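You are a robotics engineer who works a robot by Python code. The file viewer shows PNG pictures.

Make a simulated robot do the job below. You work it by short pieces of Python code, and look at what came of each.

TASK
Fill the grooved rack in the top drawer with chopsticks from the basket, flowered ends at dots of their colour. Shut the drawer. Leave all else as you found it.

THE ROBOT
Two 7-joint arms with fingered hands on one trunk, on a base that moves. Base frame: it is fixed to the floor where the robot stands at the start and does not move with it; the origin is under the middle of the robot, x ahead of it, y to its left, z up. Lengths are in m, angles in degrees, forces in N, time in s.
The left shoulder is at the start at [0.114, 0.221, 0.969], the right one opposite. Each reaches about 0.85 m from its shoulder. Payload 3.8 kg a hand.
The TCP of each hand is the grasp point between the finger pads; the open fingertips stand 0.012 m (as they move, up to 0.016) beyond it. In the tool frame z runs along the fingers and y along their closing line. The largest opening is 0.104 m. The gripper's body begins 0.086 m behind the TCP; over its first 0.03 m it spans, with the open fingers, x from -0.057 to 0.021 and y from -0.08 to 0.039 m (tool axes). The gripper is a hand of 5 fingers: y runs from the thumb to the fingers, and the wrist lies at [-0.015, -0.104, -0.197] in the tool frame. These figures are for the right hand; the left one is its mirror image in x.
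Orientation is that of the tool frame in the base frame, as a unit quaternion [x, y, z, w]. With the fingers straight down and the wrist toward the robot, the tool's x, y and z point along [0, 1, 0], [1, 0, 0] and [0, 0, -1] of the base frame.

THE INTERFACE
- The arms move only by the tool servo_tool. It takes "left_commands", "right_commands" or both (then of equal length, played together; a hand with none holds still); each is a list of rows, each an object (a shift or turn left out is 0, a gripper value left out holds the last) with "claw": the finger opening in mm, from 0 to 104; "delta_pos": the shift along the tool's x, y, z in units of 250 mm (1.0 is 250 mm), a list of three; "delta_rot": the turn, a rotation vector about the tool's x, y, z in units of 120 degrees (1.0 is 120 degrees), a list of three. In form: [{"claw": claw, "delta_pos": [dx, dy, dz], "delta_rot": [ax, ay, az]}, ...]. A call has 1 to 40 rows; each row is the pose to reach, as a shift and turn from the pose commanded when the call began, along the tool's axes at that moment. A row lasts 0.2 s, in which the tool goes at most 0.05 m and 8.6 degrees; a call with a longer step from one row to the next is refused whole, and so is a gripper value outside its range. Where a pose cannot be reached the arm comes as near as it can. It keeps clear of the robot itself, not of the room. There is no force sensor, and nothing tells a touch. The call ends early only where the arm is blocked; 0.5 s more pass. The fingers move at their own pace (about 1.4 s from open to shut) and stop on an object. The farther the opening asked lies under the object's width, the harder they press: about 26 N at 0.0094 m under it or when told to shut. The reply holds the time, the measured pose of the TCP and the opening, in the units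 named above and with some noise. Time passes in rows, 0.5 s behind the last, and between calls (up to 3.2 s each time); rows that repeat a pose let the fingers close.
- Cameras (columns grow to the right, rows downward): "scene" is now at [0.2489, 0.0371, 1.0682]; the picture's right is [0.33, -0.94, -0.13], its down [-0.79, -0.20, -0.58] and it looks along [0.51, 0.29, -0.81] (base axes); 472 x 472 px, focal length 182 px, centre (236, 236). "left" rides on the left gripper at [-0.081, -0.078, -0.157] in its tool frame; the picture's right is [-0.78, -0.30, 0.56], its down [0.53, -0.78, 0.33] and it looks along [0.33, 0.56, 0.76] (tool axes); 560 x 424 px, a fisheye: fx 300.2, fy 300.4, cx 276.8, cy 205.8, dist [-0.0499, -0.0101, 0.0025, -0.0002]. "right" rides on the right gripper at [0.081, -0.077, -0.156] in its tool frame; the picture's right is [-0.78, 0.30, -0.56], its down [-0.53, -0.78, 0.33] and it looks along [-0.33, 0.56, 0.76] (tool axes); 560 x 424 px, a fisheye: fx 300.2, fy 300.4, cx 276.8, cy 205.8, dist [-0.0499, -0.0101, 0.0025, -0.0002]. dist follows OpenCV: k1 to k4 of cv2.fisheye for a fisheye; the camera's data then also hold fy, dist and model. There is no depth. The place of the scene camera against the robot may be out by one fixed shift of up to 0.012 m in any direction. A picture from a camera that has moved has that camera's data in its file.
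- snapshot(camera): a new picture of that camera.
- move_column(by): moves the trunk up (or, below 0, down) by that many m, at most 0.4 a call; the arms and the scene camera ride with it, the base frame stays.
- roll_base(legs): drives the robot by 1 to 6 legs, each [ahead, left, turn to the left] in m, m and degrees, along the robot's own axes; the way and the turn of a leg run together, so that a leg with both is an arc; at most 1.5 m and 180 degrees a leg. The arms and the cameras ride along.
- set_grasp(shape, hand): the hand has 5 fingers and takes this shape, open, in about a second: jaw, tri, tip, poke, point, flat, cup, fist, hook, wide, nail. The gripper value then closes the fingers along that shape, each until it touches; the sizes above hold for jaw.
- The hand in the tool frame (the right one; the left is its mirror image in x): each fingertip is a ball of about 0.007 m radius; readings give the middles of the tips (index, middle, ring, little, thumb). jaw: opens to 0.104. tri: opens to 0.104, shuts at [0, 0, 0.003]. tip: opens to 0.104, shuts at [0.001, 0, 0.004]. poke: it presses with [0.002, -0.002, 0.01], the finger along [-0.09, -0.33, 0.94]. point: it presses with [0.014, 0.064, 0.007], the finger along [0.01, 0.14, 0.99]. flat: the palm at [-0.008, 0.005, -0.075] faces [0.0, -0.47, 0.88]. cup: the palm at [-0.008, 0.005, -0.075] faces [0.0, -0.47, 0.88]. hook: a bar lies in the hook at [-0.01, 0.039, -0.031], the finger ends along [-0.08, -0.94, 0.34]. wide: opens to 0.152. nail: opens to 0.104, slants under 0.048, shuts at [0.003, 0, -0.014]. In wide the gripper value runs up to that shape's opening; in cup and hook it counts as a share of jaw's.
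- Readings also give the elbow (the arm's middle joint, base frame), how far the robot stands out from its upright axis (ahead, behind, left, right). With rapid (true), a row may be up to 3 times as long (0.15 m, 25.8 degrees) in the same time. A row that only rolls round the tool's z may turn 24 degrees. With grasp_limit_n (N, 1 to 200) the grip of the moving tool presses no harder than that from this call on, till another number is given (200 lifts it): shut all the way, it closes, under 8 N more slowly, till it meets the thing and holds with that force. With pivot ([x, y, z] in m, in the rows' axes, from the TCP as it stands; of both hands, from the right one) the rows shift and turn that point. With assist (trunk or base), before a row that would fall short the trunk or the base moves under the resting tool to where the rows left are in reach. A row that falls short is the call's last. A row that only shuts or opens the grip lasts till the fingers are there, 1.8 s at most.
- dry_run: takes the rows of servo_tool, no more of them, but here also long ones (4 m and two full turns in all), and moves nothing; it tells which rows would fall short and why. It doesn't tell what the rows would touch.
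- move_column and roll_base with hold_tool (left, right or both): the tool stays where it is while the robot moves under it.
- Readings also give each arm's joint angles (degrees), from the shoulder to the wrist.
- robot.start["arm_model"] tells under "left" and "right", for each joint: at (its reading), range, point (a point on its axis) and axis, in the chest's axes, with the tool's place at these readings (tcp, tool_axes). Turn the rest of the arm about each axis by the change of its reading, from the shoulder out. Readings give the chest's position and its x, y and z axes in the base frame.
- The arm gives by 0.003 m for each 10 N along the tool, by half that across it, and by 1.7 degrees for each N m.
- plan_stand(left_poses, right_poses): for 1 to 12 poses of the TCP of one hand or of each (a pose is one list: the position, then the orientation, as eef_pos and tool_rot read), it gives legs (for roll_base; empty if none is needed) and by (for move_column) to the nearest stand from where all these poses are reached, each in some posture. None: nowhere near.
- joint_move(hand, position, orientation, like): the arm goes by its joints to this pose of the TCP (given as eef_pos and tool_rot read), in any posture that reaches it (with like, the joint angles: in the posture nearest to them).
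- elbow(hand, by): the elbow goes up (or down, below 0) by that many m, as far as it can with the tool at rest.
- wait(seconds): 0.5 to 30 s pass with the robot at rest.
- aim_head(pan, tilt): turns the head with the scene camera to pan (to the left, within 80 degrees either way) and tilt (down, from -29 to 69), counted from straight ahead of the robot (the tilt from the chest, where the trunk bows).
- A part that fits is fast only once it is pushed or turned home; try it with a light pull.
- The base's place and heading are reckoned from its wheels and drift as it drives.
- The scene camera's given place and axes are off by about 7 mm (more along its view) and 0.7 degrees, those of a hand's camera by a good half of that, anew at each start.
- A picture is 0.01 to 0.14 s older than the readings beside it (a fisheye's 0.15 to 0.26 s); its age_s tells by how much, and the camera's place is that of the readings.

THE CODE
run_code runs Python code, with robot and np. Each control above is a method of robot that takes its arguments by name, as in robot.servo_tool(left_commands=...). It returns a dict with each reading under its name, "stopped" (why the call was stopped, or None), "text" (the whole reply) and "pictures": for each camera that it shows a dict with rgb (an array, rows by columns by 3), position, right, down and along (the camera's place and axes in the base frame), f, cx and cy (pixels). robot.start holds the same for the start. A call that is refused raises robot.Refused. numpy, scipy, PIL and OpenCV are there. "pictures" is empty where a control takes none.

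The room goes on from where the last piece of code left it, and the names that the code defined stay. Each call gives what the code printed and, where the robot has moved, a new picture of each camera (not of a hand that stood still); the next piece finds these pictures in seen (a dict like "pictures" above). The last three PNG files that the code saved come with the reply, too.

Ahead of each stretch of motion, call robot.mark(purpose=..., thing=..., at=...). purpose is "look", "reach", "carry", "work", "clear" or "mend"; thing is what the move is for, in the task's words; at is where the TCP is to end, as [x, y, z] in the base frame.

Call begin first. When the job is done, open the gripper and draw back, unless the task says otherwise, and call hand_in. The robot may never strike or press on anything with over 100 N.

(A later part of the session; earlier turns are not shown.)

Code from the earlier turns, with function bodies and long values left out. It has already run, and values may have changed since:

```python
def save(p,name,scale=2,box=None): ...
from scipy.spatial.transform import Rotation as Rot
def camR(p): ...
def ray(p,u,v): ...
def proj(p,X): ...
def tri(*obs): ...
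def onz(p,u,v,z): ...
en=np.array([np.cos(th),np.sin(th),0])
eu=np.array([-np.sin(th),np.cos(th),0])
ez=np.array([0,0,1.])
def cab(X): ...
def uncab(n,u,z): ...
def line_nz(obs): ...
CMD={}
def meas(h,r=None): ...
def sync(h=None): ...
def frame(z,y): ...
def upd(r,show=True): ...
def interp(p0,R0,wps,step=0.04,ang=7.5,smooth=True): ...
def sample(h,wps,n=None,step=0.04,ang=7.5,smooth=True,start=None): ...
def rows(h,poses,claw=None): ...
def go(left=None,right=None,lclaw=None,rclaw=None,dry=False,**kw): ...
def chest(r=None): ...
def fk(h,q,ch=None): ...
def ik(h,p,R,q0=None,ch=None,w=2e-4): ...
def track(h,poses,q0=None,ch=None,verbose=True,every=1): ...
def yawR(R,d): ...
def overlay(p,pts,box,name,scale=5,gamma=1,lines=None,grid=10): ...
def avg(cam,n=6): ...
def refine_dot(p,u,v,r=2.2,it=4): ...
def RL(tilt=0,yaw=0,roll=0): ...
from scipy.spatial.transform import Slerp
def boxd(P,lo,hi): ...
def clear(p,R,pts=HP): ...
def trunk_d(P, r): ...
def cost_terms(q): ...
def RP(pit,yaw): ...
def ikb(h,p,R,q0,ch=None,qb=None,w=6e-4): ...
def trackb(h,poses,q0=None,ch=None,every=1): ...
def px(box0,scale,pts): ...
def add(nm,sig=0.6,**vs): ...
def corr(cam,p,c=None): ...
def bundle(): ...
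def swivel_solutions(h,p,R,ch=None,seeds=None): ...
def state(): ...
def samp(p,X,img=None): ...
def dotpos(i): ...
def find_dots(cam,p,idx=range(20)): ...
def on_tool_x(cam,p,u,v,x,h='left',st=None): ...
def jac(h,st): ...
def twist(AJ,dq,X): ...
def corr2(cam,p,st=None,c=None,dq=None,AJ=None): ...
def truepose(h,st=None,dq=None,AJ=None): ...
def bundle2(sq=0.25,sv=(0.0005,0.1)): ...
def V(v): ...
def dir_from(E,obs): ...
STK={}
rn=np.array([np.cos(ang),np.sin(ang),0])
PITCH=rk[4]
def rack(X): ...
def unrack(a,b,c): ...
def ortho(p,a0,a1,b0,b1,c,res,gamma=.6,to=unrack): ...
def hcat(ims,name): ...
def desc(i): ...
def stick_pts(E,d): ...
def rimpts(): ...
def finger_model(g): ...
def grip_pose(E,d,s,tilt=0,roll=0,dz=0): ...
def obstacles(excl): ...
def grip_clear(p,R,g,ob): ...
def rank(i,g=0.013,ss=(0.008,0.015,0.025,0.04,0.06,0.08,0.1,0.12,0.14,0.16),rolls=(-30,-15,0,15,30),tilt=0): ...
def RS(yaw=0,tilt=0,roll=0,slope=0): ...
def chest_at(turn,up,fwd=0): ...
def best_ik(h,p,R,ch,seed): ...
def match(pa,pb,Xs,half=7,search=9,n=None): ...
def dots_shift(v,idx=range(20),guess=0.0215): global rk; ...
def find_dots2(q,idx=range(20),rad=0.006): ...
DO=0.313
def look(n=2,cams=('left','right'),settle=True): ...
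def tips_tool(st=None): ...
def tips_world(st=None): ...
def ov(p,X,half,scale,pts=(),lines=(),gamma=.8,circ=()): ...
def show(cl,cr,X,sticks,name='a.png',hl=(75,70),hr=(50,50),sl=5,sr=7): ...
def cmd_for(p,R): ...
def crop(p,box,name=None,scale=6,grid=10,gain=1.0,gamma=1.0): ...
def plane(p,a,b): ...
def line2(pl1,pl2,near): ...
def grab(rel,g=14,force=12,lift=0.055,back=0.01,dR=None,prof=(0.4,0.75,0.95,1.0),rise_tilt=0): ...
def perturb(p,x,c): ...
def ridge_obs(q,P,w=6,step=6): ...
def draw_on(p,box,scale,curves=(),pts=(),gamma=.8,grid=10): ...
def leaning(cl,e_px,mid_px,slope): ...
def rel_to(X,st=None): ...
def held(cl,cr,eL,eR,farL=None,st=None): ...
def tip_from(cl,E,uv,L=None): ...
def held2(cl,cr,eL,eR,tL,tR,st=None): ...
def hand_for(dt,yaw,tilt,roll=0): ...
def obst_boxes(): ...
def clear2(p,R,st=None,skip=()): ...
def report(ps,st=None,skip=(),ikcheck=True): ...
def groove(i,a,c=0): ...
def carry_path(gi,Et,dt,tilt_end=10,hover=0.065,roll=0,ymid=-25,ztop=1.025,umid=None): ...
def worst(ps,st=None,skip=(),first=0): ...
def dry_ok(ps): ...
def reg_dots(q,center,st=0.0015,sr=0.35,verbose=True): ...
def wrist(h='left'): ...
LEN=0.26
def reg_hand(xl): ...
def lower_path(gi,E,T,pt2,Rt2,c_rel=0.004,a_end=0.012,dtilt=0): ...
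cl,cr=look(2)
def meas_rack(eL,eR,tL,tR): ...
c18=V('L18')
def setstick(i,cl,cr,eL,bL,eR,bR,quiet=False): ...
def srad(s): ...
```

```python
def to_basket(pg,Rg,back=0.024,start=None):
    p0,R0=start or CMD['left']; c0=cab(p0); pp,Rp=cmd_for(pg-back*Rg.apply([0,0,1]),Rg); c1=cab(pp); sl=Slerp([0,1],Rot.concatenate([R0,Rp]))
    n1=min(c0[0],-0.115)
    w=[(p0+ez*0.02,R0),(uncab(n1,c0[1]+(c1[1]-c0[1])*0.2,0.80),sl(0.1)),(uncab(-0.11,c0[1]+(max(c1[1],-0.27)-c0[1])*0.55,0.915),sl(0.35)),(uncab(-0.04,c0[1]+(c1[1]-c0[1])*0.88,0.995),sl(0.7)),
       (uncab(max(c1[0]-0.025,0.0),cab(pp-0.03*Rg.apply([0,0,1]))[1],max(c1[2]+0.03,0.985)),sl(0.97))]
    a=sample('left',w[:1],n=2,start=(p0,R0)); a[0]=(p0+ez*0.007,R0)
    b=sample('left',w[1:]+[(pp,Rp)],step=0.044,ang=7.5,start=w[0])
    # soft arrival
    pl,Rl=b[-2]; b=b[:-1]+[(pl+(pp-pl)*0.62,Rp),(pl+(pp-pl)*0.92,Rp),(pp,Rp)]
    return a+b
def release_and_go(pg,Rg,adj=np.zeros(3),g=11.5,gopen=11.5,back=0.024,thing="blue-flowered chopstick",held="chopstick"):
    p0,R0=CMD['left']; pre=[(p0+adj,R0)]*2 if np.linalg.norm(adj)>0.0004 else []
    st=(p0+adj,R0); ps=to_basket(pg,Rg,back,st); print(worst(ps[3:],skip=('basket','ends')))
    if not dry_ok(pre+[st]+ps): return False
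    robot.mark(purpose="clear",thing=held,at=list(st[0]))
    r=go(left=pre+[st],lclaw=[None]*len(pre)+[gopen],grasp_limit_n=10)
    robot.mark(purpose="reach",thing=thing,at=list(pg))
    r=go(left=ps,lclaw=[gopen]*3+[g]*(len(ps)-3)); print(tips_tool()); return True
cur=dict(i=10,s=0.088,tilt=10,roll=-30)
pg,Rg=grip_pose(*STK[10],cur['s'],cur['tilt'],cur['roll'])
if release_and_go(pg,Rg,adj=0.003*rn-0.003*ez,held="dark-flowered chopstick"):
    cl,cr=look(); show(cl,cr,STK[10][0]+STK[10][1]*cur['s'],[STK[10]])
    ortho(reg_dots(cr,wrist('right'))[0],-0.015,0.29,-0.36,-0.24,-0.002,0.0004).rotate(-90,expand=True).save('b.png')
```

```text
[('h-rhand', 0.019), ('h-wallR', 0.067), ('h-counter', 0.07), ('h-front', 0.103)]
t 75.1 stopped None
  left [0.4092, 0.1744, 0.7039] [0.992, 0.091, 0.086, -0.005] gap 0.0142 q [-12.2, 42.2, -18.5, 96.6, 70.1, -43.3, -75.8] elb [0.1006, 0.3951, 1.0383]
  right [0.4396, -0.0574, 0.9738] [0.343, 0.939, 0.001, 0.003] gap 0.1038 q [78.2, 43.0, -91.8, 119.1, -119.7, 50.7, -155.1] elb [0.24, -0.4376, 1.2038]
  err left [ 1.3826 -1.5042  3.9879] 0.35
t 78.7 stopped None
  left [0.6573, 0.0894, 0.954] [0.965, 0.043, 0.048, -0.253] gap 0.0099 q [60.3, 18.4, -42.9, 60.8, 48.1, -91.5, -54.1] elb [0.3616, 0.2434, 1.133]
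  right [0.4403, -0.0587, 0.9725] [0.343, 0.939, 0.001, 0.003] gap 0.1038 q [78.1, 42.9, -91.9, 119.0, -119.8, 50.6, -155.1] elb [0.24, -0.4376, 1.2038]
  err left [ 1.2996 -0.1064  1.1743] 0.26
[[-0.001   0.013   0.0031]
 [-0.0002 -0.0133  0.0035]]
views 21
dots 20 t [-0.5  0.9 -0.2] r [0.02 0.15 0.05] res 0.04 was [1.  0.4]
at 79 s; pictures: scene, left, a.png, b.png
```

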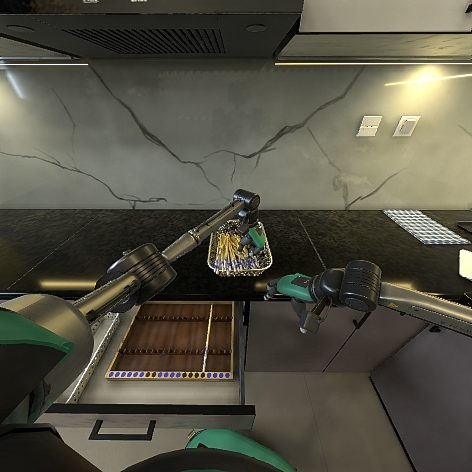

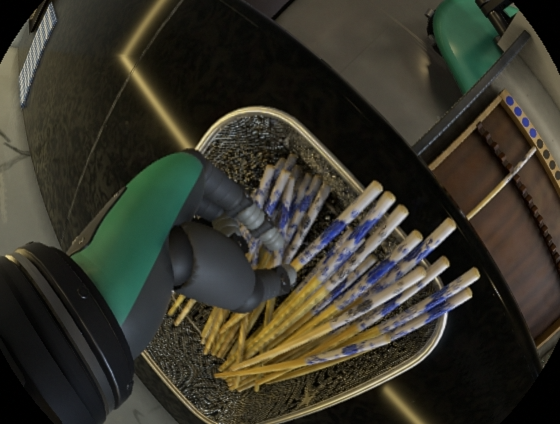

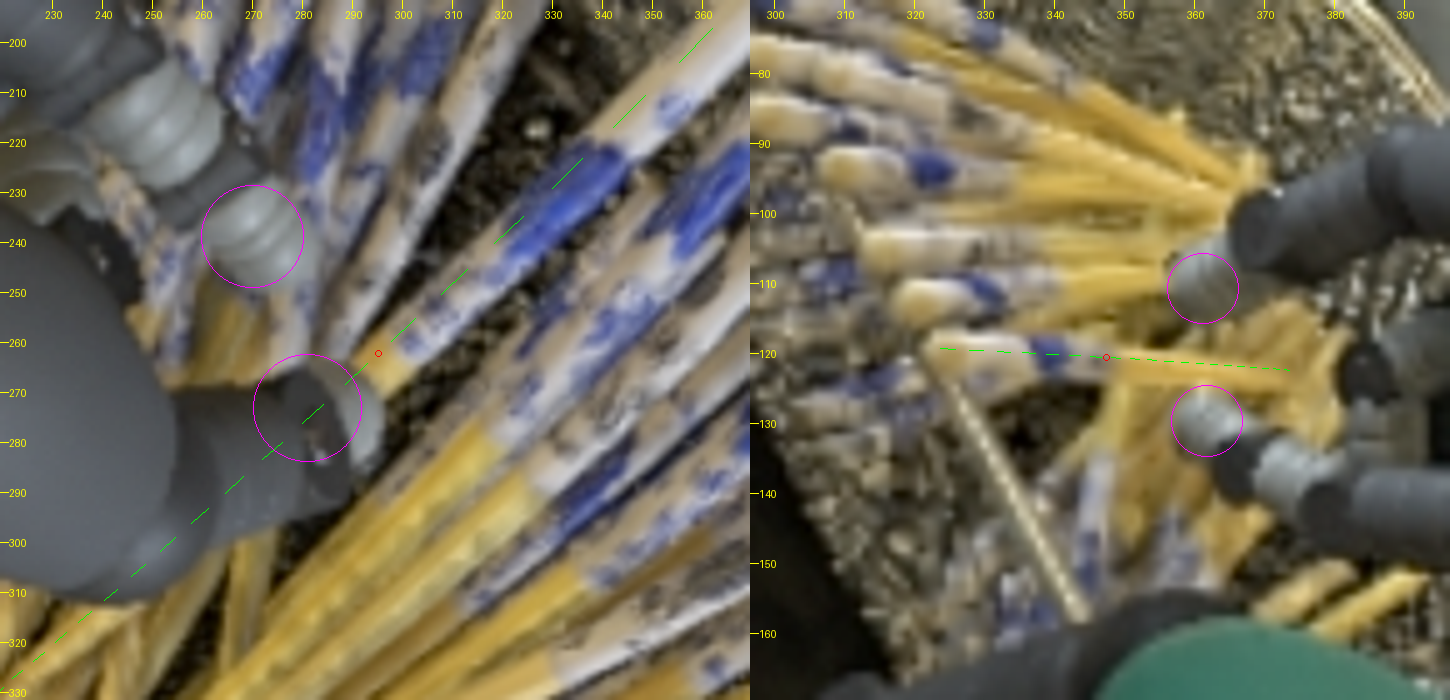

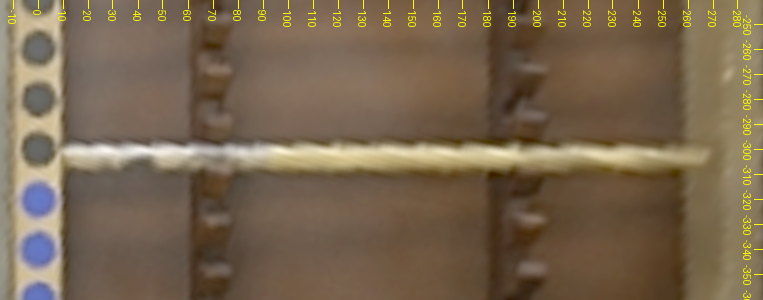

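```python
def aim(i,s,midR,Lp,Rp,midL=(278.3,257.8),cams=None):
    a,b=cams or (cl,cr); pt,Rt=truepose('left')
    M,e=tri((a,*midL),(b,*midR)); X0=STK[i][0]+STK[i][1]*s
    X,d=line2(plane(a,*Lp),plane(b,*Rp),X0); rel=Rt.inv().apply(X-M); dt=Rt.inv().apply(d)
    rel=rel-dt*rel[0]/dt[0]
    print('mid in tool',Rt.inv().apply(M-pt),e,'stick off model',np.round((X-X0)*1000,1),'dir in tool yaw %.1f pitch %.1f'%(np.degrees(np.arctan2(dt[1],dt[0])),np.degrees(np.arcsin(dt[2]))),'rel',rel)
    return rel
rel=aim(10,cur['s'],(361.7,119.2),((300,261),(353,212.5)),((324,119.7),(362,122.3)))
robot.mark(purpose="reach",thing="blue-flowered chopstick",at=list(pg))
pG,RG=grab(rel+[0,0.0005,-0.0007],g=11.5,force=7.9,lift=0.05,back=0.008)
def showheld(): hcat([crop(cl,(150,120,400,380),None,3.2,10,gamma=.7),crop(cr,(310,50,440,170),None,6.5,10,gamma=.7)],'a.png')
cl,cr=look(); showheld()
```

```text
mid in tool [-0.0016 -0.0021  0.003 ] [0.0009, 0.0009] stick off model [-1.3  1.4 -3.9] dir in tool yaw 0.4 pitch 22.8 rel [0.     0.0026 0.0307]
t 81.6 stopped None
  left [0.6503, 0.101, 0.9773] [0.965, 0.045, 0.048, -0.253] gap 0.0 q [60.1, 21.0, -41.3, 65.9, 49.1, -95.1, -53.1] elb [0.3574, 0.2573, 1.1345]
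  right [0.4403, -0.0584, 0.9725] [0.343, 0.939, 0.001, 0.003] gap 0.1038 q [78.1, 42.9, -91.9, 119.0, -119.8, 50.6, -155.1] elb [0.24, -0.4376, 1.2038]
  err left [-0.4423  1.1751  1.9888] 0.28
[[-0.0028  0.0044  0.0038]
 [-0.0008 -0.0059  0.0031]]
views 22
at 82 s; pictures: scene, left, a.png
```

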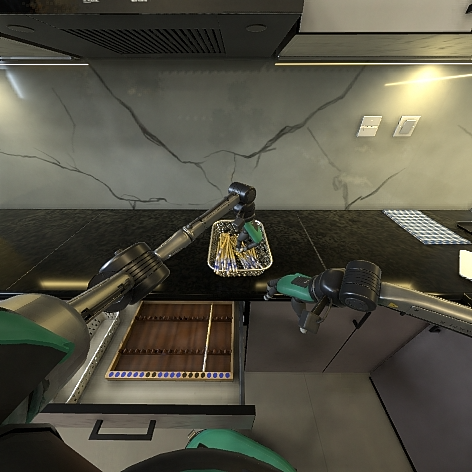

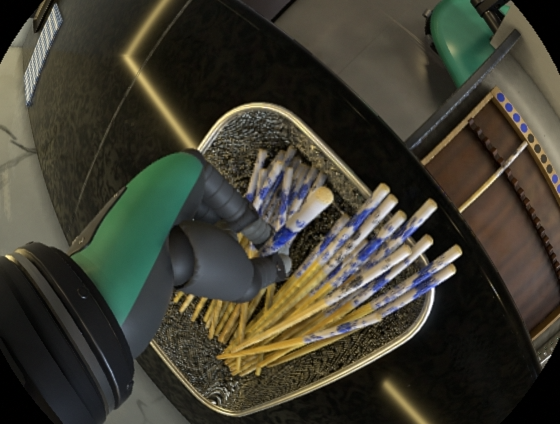

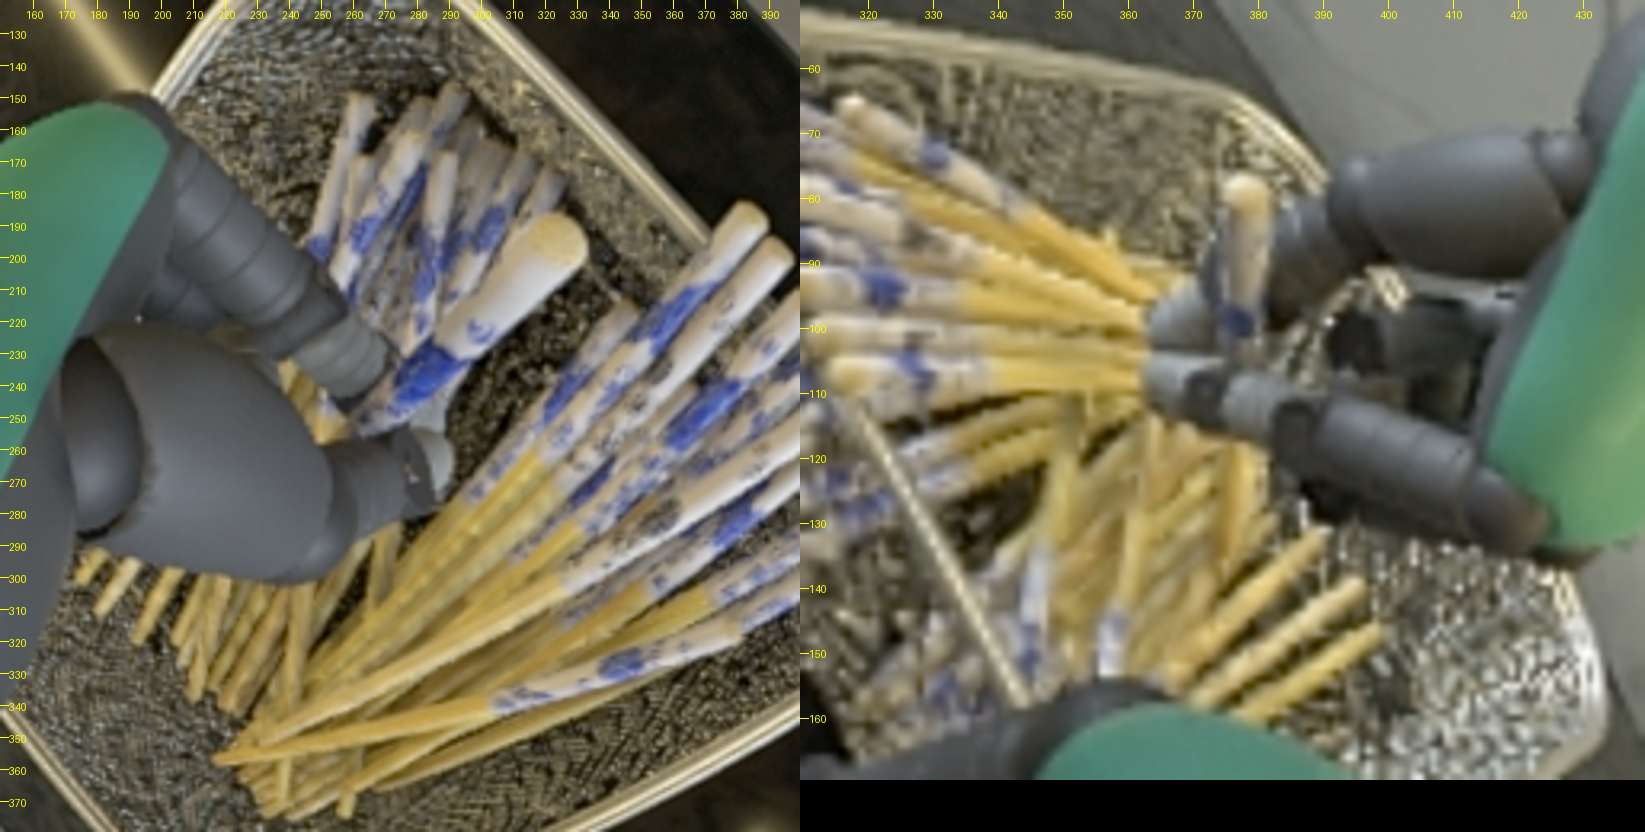

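```python
pt,Rt=truepose('left')
E,e1=tri((cl,323,194.5),(cr,378,79.3))
def on_ray_at(p,uv,E,L):
    o,d=ray(p,*uv); w=o-E; b=w@d; t=-b+np.sqrt(b*b-(w@w-L*L)); return o+t*d
T=on_ray_at(cr,(375.7,137),E,LEN); print(cab(E),e1,cab(T),proj(cl,T))
Et=Rt.inv().apply(E-pt); dt=Rt.inv().apply(T-E)/LEN; print(Et,dt,'at x=0',Et-dt*Et[0]/dt[0],-Et[0]/dt[0])
Xm=STK[10][0]+STK[10][1]*0.088; print('model stick in tool at grip',RG.inv().apply(Xm-(pG+(pt-meas('left')[0]))))
hcat([draw_on(cl,(170,150,370,380),4,[E+(T-E)*np.linspace(0,1,60)[:,None]]),draw_on(cr,(345,65,410,165),9,[E+(T-E)*np.linspace(0,1,60)[:,None]])],'a.png')
```

```text
[ 0.0207 -0.2982  1.0315] [0.0001, 0.0001] [ 0.2364 -0.3153  0.8872] [216.783  287.9204]
[-0.0602 -0.0205 -0.0588] [0.759  0.2724 0.5914] at x=0 [ 0.      0.0011 -0.0119] 0.07926125128116837
model stick in tool at grip [ 0.0003 -0.0035 -0.0017]
at 82 s; pictures: a.png
```

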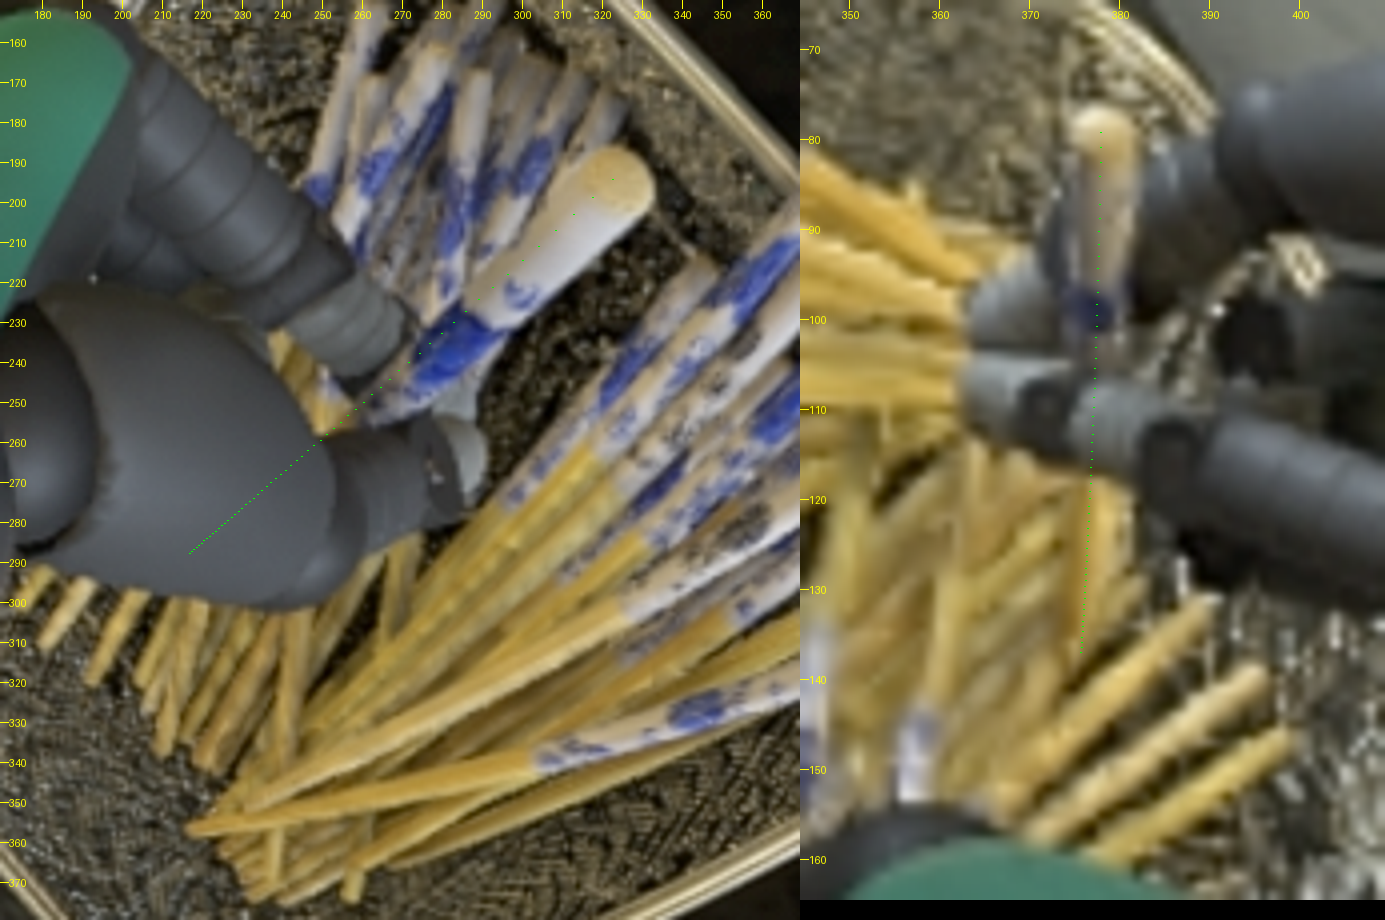

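```python
def relay(E,T,s_loop,u_rim=-0.335,tilt=5,s_end=0.085,g=12,up=0.028):
    p0,R0=CMD['left']; pt,Rt=truepose('left'); d0=(T-E)/np.linalg.norm(T-E); P0=E+d0*s_loop; off0=Rt.inv().apply(P0-pt)
    Q=uncab(0.027,u_rim,0.946); d1=(T-Q)/np.linalg.norm(T-Q); E1=T-d1*LEN
    R1=grip_pose(E1,d1,s_end,tilt,0)[1]; sl=Slerp([0,1],Rot.concatenate([Rt,R1])); off1=np.array([0,-0.001,-0.0105])
    ps=[]
    for f in (0.08,0.22,0.4,0.58,0.75,0.89,0.97,1.0):
        d=d0*(1-f)+d1*f; d/=np.linalg.norm(d); P=T-d*(LEN-s_loop*(1-f)-s_end*f); R=sl(min(1,f*1.05))
        ps.append(cmd_for(P-R.apply(off0*(1-f)+off1*f),R))
    pE,RE=ps[-1]; zt=RE.apply([0,0,1])
    ps+=[ps[-1]]+[(pE-zt*h,RE) for h in(0.01,up*0.8,up)]
    print('lowest',cab(pE),'end',cab(E1))
    go(left=ps,lclaw=[0]*8+[g]*4); return E1,d1
robot.mark(purpose="mend",thing="blue-flowered chopstick",at=list(uncab(0.066,-0.33,0.945)))
STK[10]=relay(E,T,0.079)
cl,cr=look(); show(cl,cr,STK[10][0]+STK[10][1]*0.06,[STK[10]],hl=(90,80),sl=4.5)
```

```text
lowest [ 0.0683 -0.3328  0.9235] end [-0.0129 -0.3388  0.9572]
t 85.0 stopped None
  left [0.6361, 0.0615, 0.9527] [0.988, 0.149, 0.044, -0.005] gap 0.0125 q [42.6, 25.1, -25.9, 78.9, 60.3, -78.0, -46.8] elb [0.3072, 0.2897, 1.0772]
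  right [0.4403, -0.0584, 0.9725] [0.343, 0.939, 0.001, 0.003] gap 0.1038 q [78.1, 42.9, -91.9, 119.0, -119.8, 50.6, -155.1] elb [0.24, -0.4376, 1.2038]
  err left [-0.6788 -0.5232  1.3025] 0.35
views 23
at 85 s; pictures: scene, left, a.png
```

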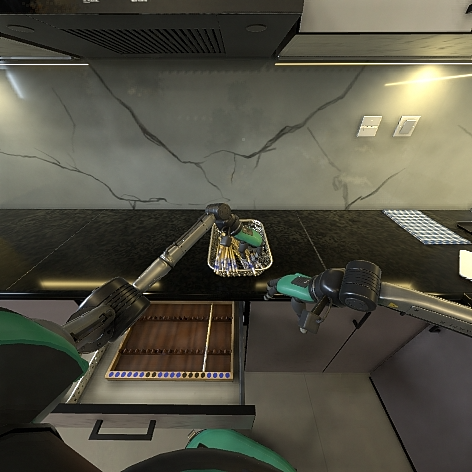

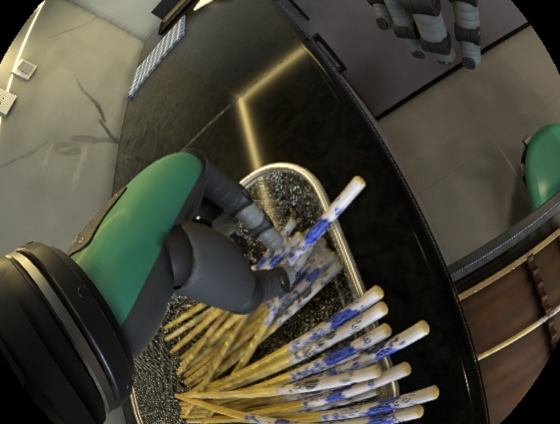

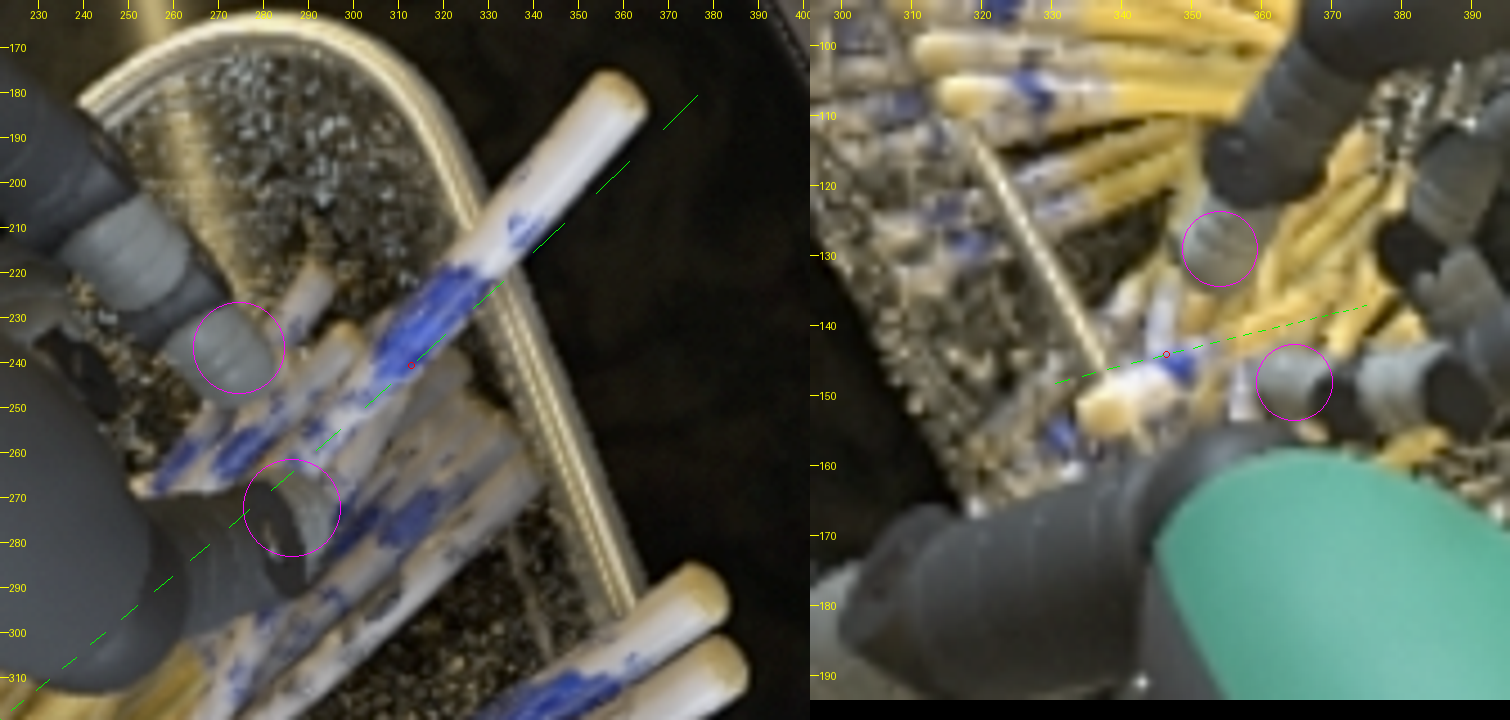

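```python
E,e=tri((cl,361,179.5),(cr,337,153)); print('end tri',cab(E),e)
d=dir_from(E,[(cl,292,256),(cr,355,142.8)]); print('yaw %.1f slope %.1f'%(np.degrees(np.arctan2(d@eu,d@en)),np.degrees(np.arcsin(-d[2]))),'z at rim',cab(E+d*(0.027-cab(E)[0])/(d@en)))
A=leaning(cl,(361,179.5),(292,256),15.5); print('rim-based end',cab(A[0]))
for s in(0.07,0.08): print(s,rel_to(E+d*s),rel_to(A[0]+A[1]*s))
```

```text
end tri [-0.0048 -0.3453  0.9562] [0.0, 0.0]
yaw 9.4 slope 16.4 z at rim [ 0.027  -0.3401  0.9467]
rim-based end [-0.0045 -0.3462  0.9547]
0.07 [-0.0064  0.0026  0.0129] [-0.0059  0.0026  0.0131]
0.08 [0.0029 0.002  0.0166] [0.0035 0.0018 0.0166]
at 85 s; pictures: none, as the robot has not moved
```

```python
def grab(rel,g=12,force=7.9,lift=0.055,back=0.01,dR=None,prof=(0.45,0.8,0.97,1.0),rise_tilt=0,shut=1.5,away=np.zeros(3),unroll=None):
    p0,R0=CMD['left']; R1=R0 if dR is None else dR*R0
    p1=p0+R0.apply(rel); lat=R0.apply([rel[0],rel[1],0]); ax=p1-p0-lat
    ps=[(p0+lat*min(1,f*2)+ax*f,R1) for f in prof]; cl_=[g]*len(ps)
    ps.append(ps[-1]); cl_.append(shut)
    hs=[h for h in(0.005,0.013,0.025,0.04,0.055,0.07,0.09,0.11) if h<lift-0.003]+[lift]
    for h in hs:
        f=h/lift; ps.append((p1+ez*h-en*back*f*f+away*f,Rot.from_rotvec(-eu*np.radians(rise_tilt*f*f))*R1)); cl_.append(shut)
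    r=go(left=ps,lclaw=cl_,grasp_limit_n=force); print(tips_tool()); return p1,R1
STK[10]=(E,d); X=E+d*0.075; rel=rel_to(X); print(rel)
robot.mark(purpose="reach",thing="blue-flowered chopstick",at=list(X))
pG,RG=grab(rel-[0,0,0.0005],g=12,force=7.9,lift=0.065,back=0.01)
cl,cr=look(); showheld()
```

```text
[-0.0018  0.0023  0.0147]
t 87.9 stopped None
  left [0.6287, 0.0575, 1.0049] [0.988, 0.148, 0.045, -0.005] gap 0.0046 q [45.4, 26.0, -25.2, 84.3, 61.0, -83.6, -41.5] elb [0.3186, 0.2918, 1.088]
  right [0.4403, -0.0584, 0.9725] [0.343, 0.939, 0.001, 0.003] gap 0.1038 q [78.1, 42.9, -91.9, 119.0, -119.8, 50.6, -155.1] elb [0.24, -0.4376, 1.2038]
  err left [ 1.5965 -0.0959  2.8274] 0.42
[[-0.0011  0.0088  0.0042]
 [ 0.0007 -0.0085  0.0033]]
views 24
at 88 s; pictures: scene, left, a.png
```

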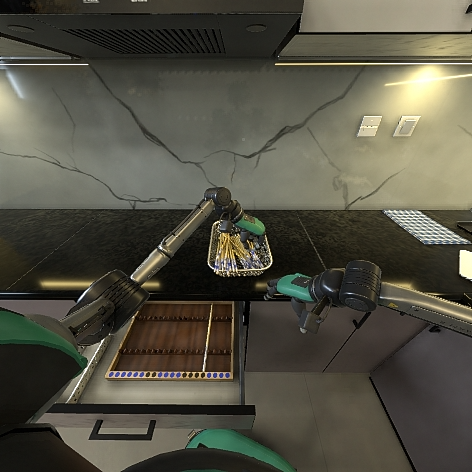

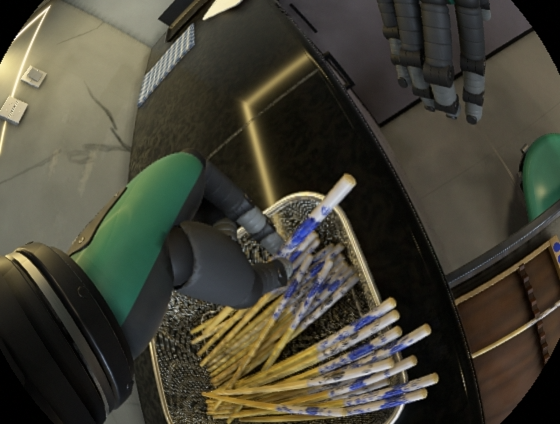

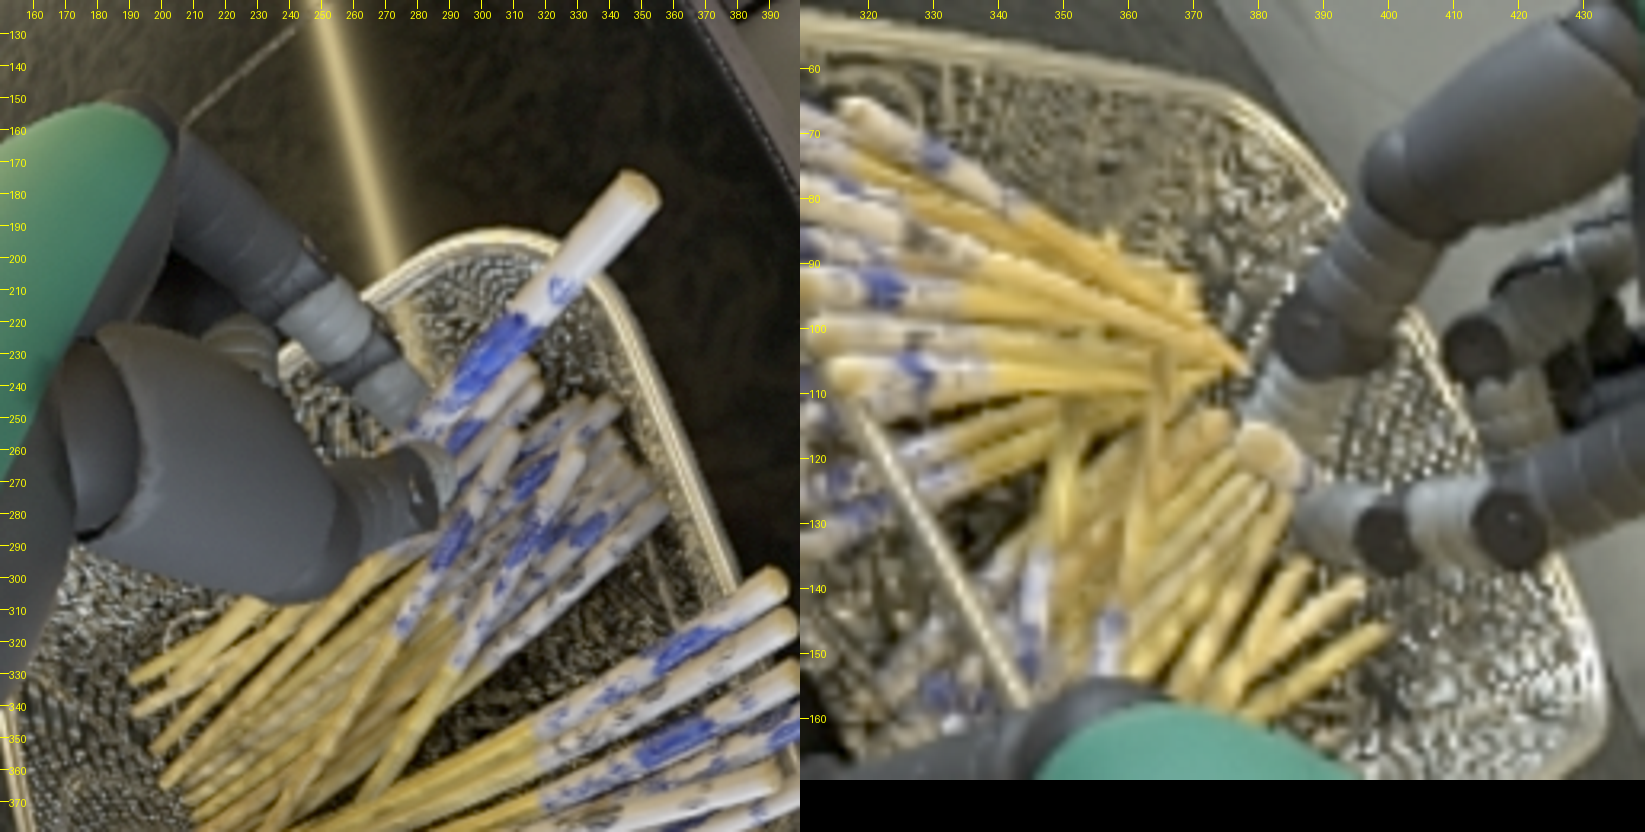

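```python
def held(eL,eR):
    pt,Rt=truepose('left'); E,e=tri((cl,*eL),(cr,*eR)); Et=Rt.inv().apply(E-pt); pin=np.array([0,-0.001,0.0043])
    d=pin-Et; s=np.linalg.norm(d); d/=s
    print('end in tool',Et,e,'s',round(s,4),'yaw',round(np.degrees(np.arctan2(d[1],d[0])),1),'pitch',round(np.degrees(np.arcsin(d[2])),1),'tip',cab(E+Rt.apply(d)*LEN),'tip px',proj(cl,E+Rt.apply(d)*LEN))
    return Et,d
Et,dt=held((350,177.5),(381,118))
def line_uz(obs):
    A=[];b=[]
    for p,u,v in obs:
        o,d=ray(p,u,v); oc=cab(o); du,dz=d@eu,d[2]; L=np.hypot(du,dz); A.append([dz/L,-du/L]); b.append((dz*oc[1]-du*oc[2])/L)
    A=np.array(A);b=np.array(b);x=np.linalg.lstsq(A,b,rcond=None)[0]; return x,A@x-b
hcat([crop(V('L20'),(160,0,400,200),None,3,20,gamma=.5),crop(V('R20'),(30,170,270,280),None,3,20,gamma=.5)],'a.png')
print(line_uz([(V('L20'),240,67),(V('L19'),300,113),(V('S19'),239,380),(V('S19'),239,340),(V('R20'),100,226.5)]))
```

```text
end in tool [-0.0701  0.     -0.0275] [0.0004, 0.0004] s 0.077 yaw -0.8 pitch 24.4 tip [ 0.2309 -0.3152  0.9409] tip px [200.8818 336.5003]
(array([-0.2922,  0.7482]), array([ 0.0006, -0.0011,  0.0013,  0.0003, -0.0012]))
at 88 s; pictures: a.png
```

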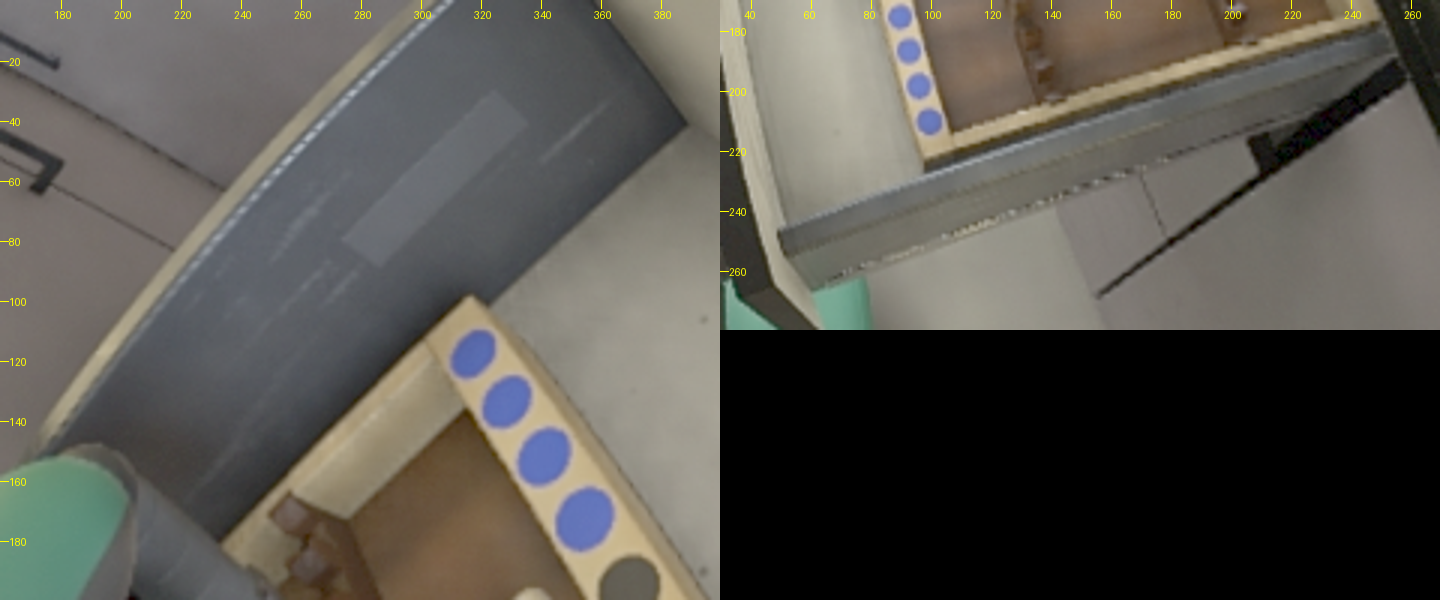

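```python
def obst_boxes():
    return {'front':([-DO-0.005,-0.325,0.63],[-DO+0.018,0.325,0.825]),'counter':([-0.022,-2,0.825],[0.6,2,0.863]),'wallR':([-DO,-0.31,0.63],[0.1,-0.291,0.75]),'side':([0,-0.34,0.6],[0.5,-0.305,0.83]),'wallL':([-DO,0.28,0.63],[0,0.305,0.76]),
      'basket':([0.025,-0.415,0.86],[0.352,-0.172,0.943]),'ends':([-0.012,-0.29,0.93],[0.03,-0.2,0.958]),'rhand':([-0.24,-0.56,0.955],[-0.095,-0.36,1.2])}
def carry(gi,Et,dt,thing,tilt_end=12,roll=0,hover=None,ztop=None,ymid=-25,umid=None,force=None,move=True):
    s=-Et[0]/dt[0]; pit=np.arcsin(dt[2]); over=LEN-s
    hover=hover or max(0.035,over*np.sin(pit-np.radians(tilt_end))+0.018); ztop=ztop or max(1.0,0.985+over*np.sin(pit-np.radians(6)))
    w=carry_path(gi,Et,dt,tilt_end,hover,roll,ymid,ztop,umid); ps=sample('left',w,step=0.038,ang=6.5)
    pl,Rl=ps[-2]; pf,Rf=ps[-1]; ps=ps[:-1]+[(pl+(pf-pl)*0.62,Rf),(pl+(pf-pl)*0.92,Rf),(pf,Rf)]
    print('hover %.3f ztop %.3f'%(hover,ztop),worst(ps,(Et,dt),first=1))
    if not dry_ok(ps) or not move: return False
    robot.mark(purpose="carry",thing=thing,at=list(groove(gi,0.012+s,0.005)))
    go(left=ps,**({'grasp_limit_n':force} if force else {})); print(tips_tool()); return True
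def showrack(gi):
    c=proj(cr,groove(gi,0.14,0.03)); x,y=int(c[0]),int(c[1])
    hcat([crop(cl,(160,120,400,380),None,3.2,10,gamma=.6),crop(cr,(x-80,y-45,x+80,y+45),None,5.5,10,gamma=.6)],'a.png')
gi=19
if carry(gi,Et,dt,"blue-flowered chopstick",roll=15):
    cl,cr=look(); showrack(gi)
```

```text
hover 0.057 ztop 1.043 [('s-ends', 0.0), ('s-counter', 0.015), ('h-wallR', 0.017), ('s-basket', 0.025)]
t 92.2 stopped None
  left [0.4432, 0.0999, 0.7549] [0.977, 0.13, 0.122, 0.114] gap 0.0038 q [-13.9, 20.2, -3.0, 99.3, 68.2, -53.5, -85.7] elb [0.0667, 0.308, 0.9926]
  right [0.4403, -0.0584, 0.9725] [0.343, 0.939, 0.001, 0.003] gap 0.1038 q [78.1, 42.9, -91.9, 119.0, -119.8, 50.5, -155.1] elb [0.24, -0.4376, 1.2038]
  err left [ 3.0454 -0.2159  3.0243] 0.19
[[-0.001   0.0077  0.0036]
 [ 0.0007 -0.0085  0.0033]]
views 25
at 92 s; pictures: scene, left, a.png
```

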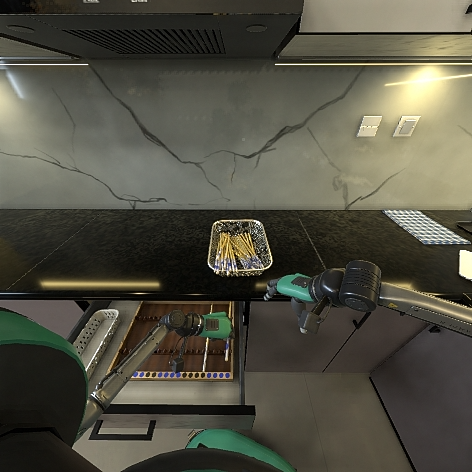

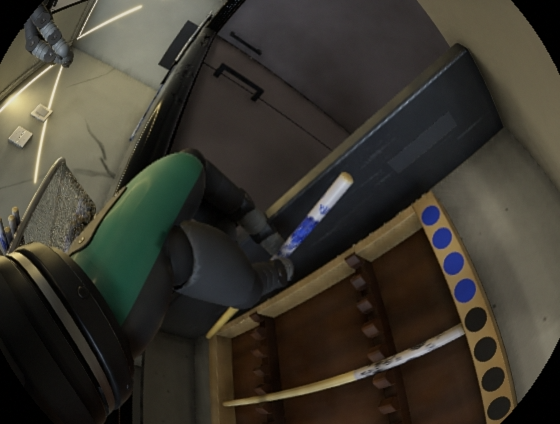

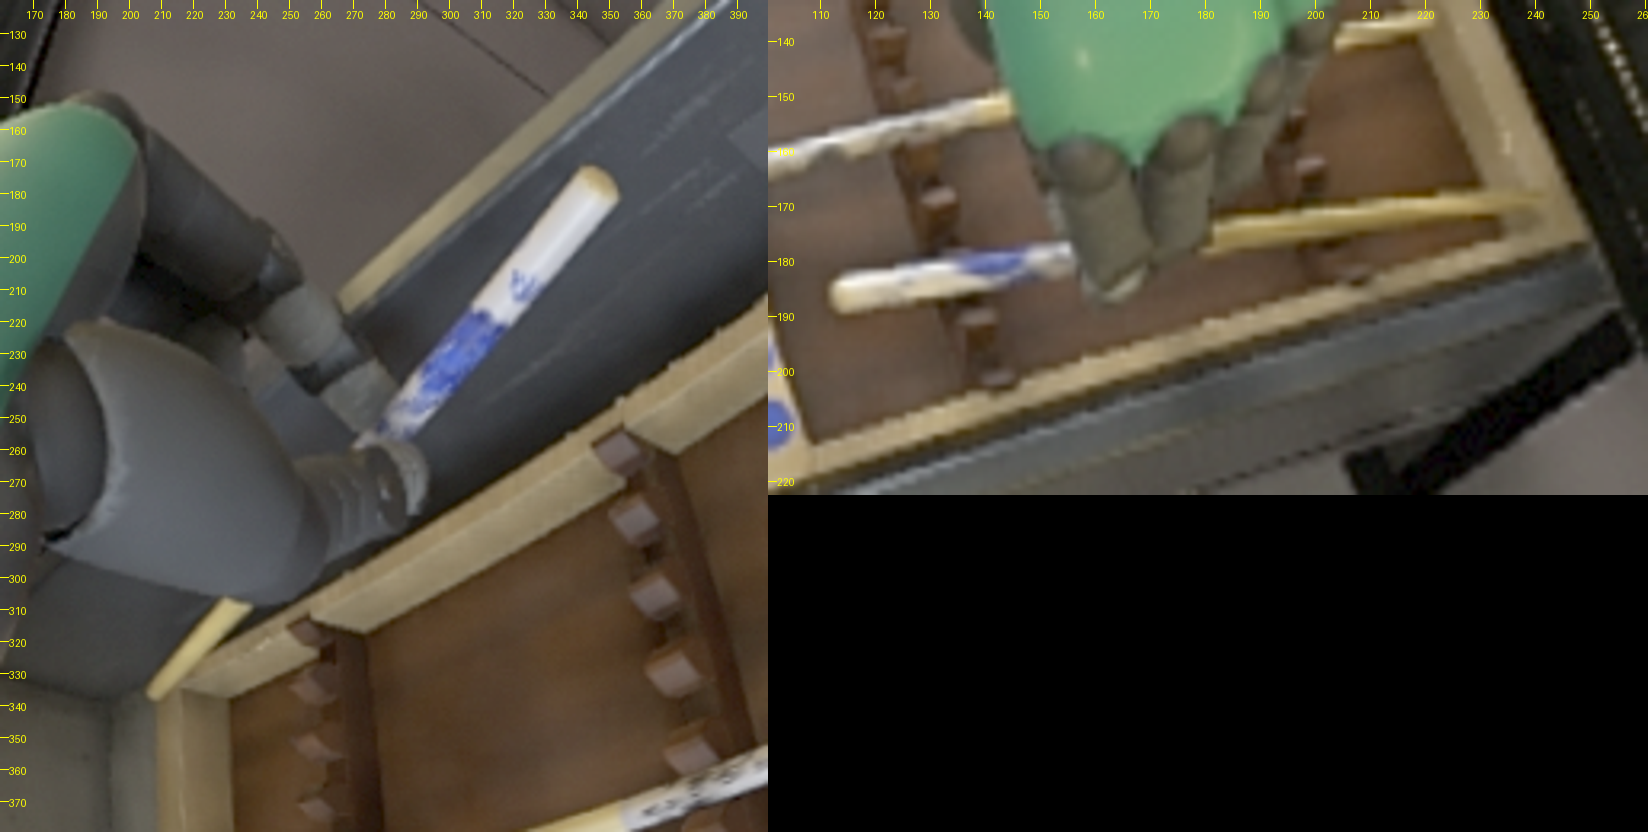

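```python
E,T,pt2,Rt2=meas_rack((347.5,176),(112.3,186),(206.5,337),(241.5,168.8))
ps=lower_path(gi,E,T,pt2,Rt2,c_rel=0.006,a_end=0.012); print(worst(ps))
robot.mark(purpose="carry",thing="blue-flowered chopstick",at=list(ps[-1][0]))
go(left=ps); print(tips_tool())
cl,cr=look(); showrack(gi)
```

```text
dots 8 t [-0.6  0.3  2.4] r [ 0.    0.21 -0.31] res 0.09 was [-1.9  0.7]
dots 18 t [-0.3 -0.1 -0. ] r [0.04 0.2  0.02] res 0.05 was [1.1 0.2]
end [ 0.0149 -0.3789  0.0779] [0.0005, 0.0005] tip [ 0.2694 -0.3837  0.013 ] [0.0013, 0.0013] len 0.2626
 bar 0.071 groove 18.97 height 0.0636
 bar 0.196 groove 19.09 height 0.0317
s 0.0794 dyaw 1.1 shift [-0.0008 -0.0002 -0.0523] slope 14.3
[('h-wallR', 0.003), ('h-front', 0.021), ('h-counter', 0.057), ('h-side', 0.089)]
t 93.9 stopped None
  left [0.4399, 0.0992, 0.7008] [0.976, 0.138, 0.123, 0.113] gap 0.0027 q [-11.4, 16.6, -4.0, 88.0, 71.1, -49.8, -95.5] elb [0.0771, 0.2878, 0.9883]
  right [0.4401, -0.0584, 0.9725] [0.343, 0.939, 0.001, 0.003] gap 0.1038 q [78.0, 42.9, -92.0, 118.9, -119.9, 50.5, -155.1] elb [0.2389, -0.4409, 1.2045]
  err left [ 0.494  -0.5067  1.1941] 0.29
[[-0.001   0.009   0.0043]
 [-0.0012 -0.0083  0.0031]]
views 26
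at 94 s; pictures: scene, left, a.png
```

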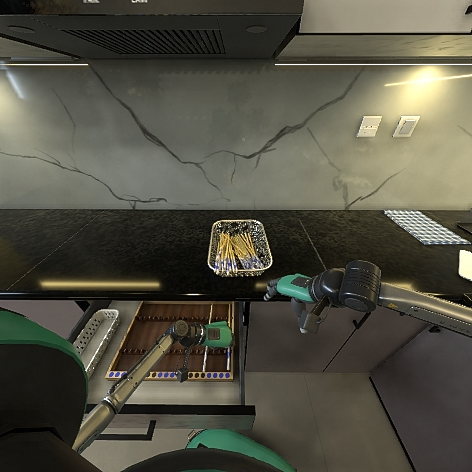

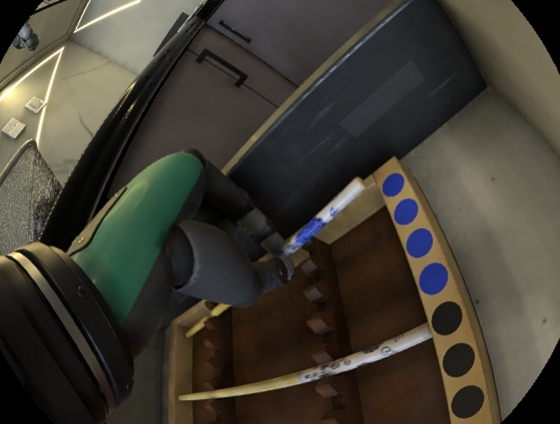

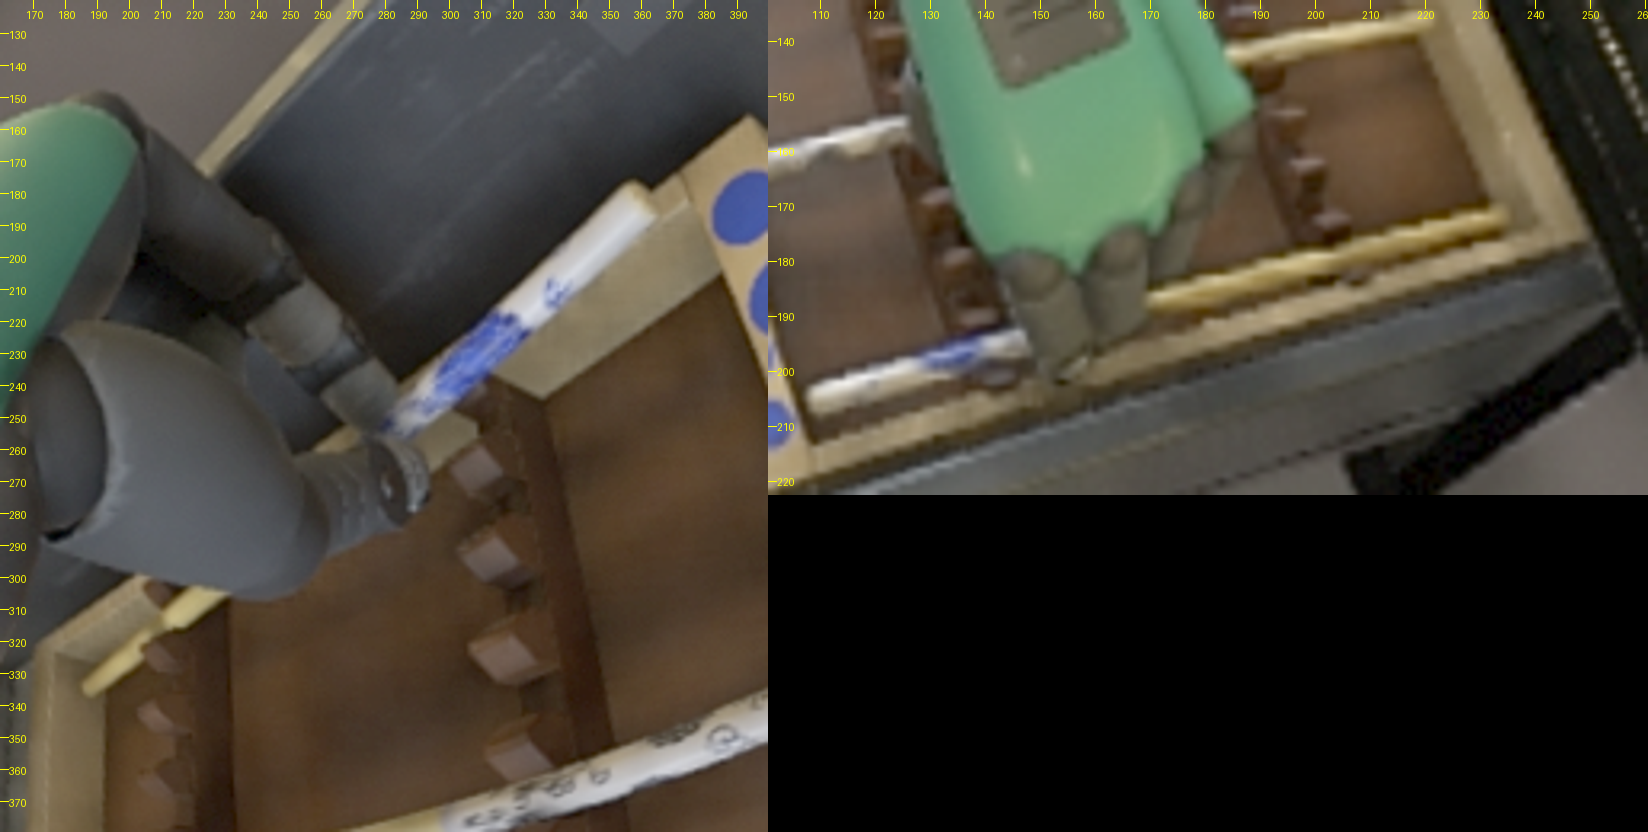

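```python
E,T,pt2,Rt2=meas_rack((361.7,180.5),(108,205.3),(186,335.3),(234.5,171.5))
c24=V('L24')
crop(c24,(185,285,450,424),'a.png',5,10,gamma=.8); crop(cr,(275,45,410,165),'b.png',9,10,gamma=.9)
```

```text
dots 7 t [-1.   0.6  2.4] r [-0.05  0.19 -0.27] res 0.14 was [-2.   1.1]
dots 20 t [-0.3  0.2 -0.2] r [0.01 0.15 0.04] res 0.1 was [1.  0.1]
end [ 0.0111 -0.3826  0.0153] [0.0002, 0.0002] tip [ 0.2697 -0.3779 -0.0127] [0.0003, 0.0003] len 0.2602
 bar 0.071 groove 19.05 height 0.0088
 bar 0.196 groove 18.93 height -0.0047
at 94 s; pictures: a.png, b.png
```

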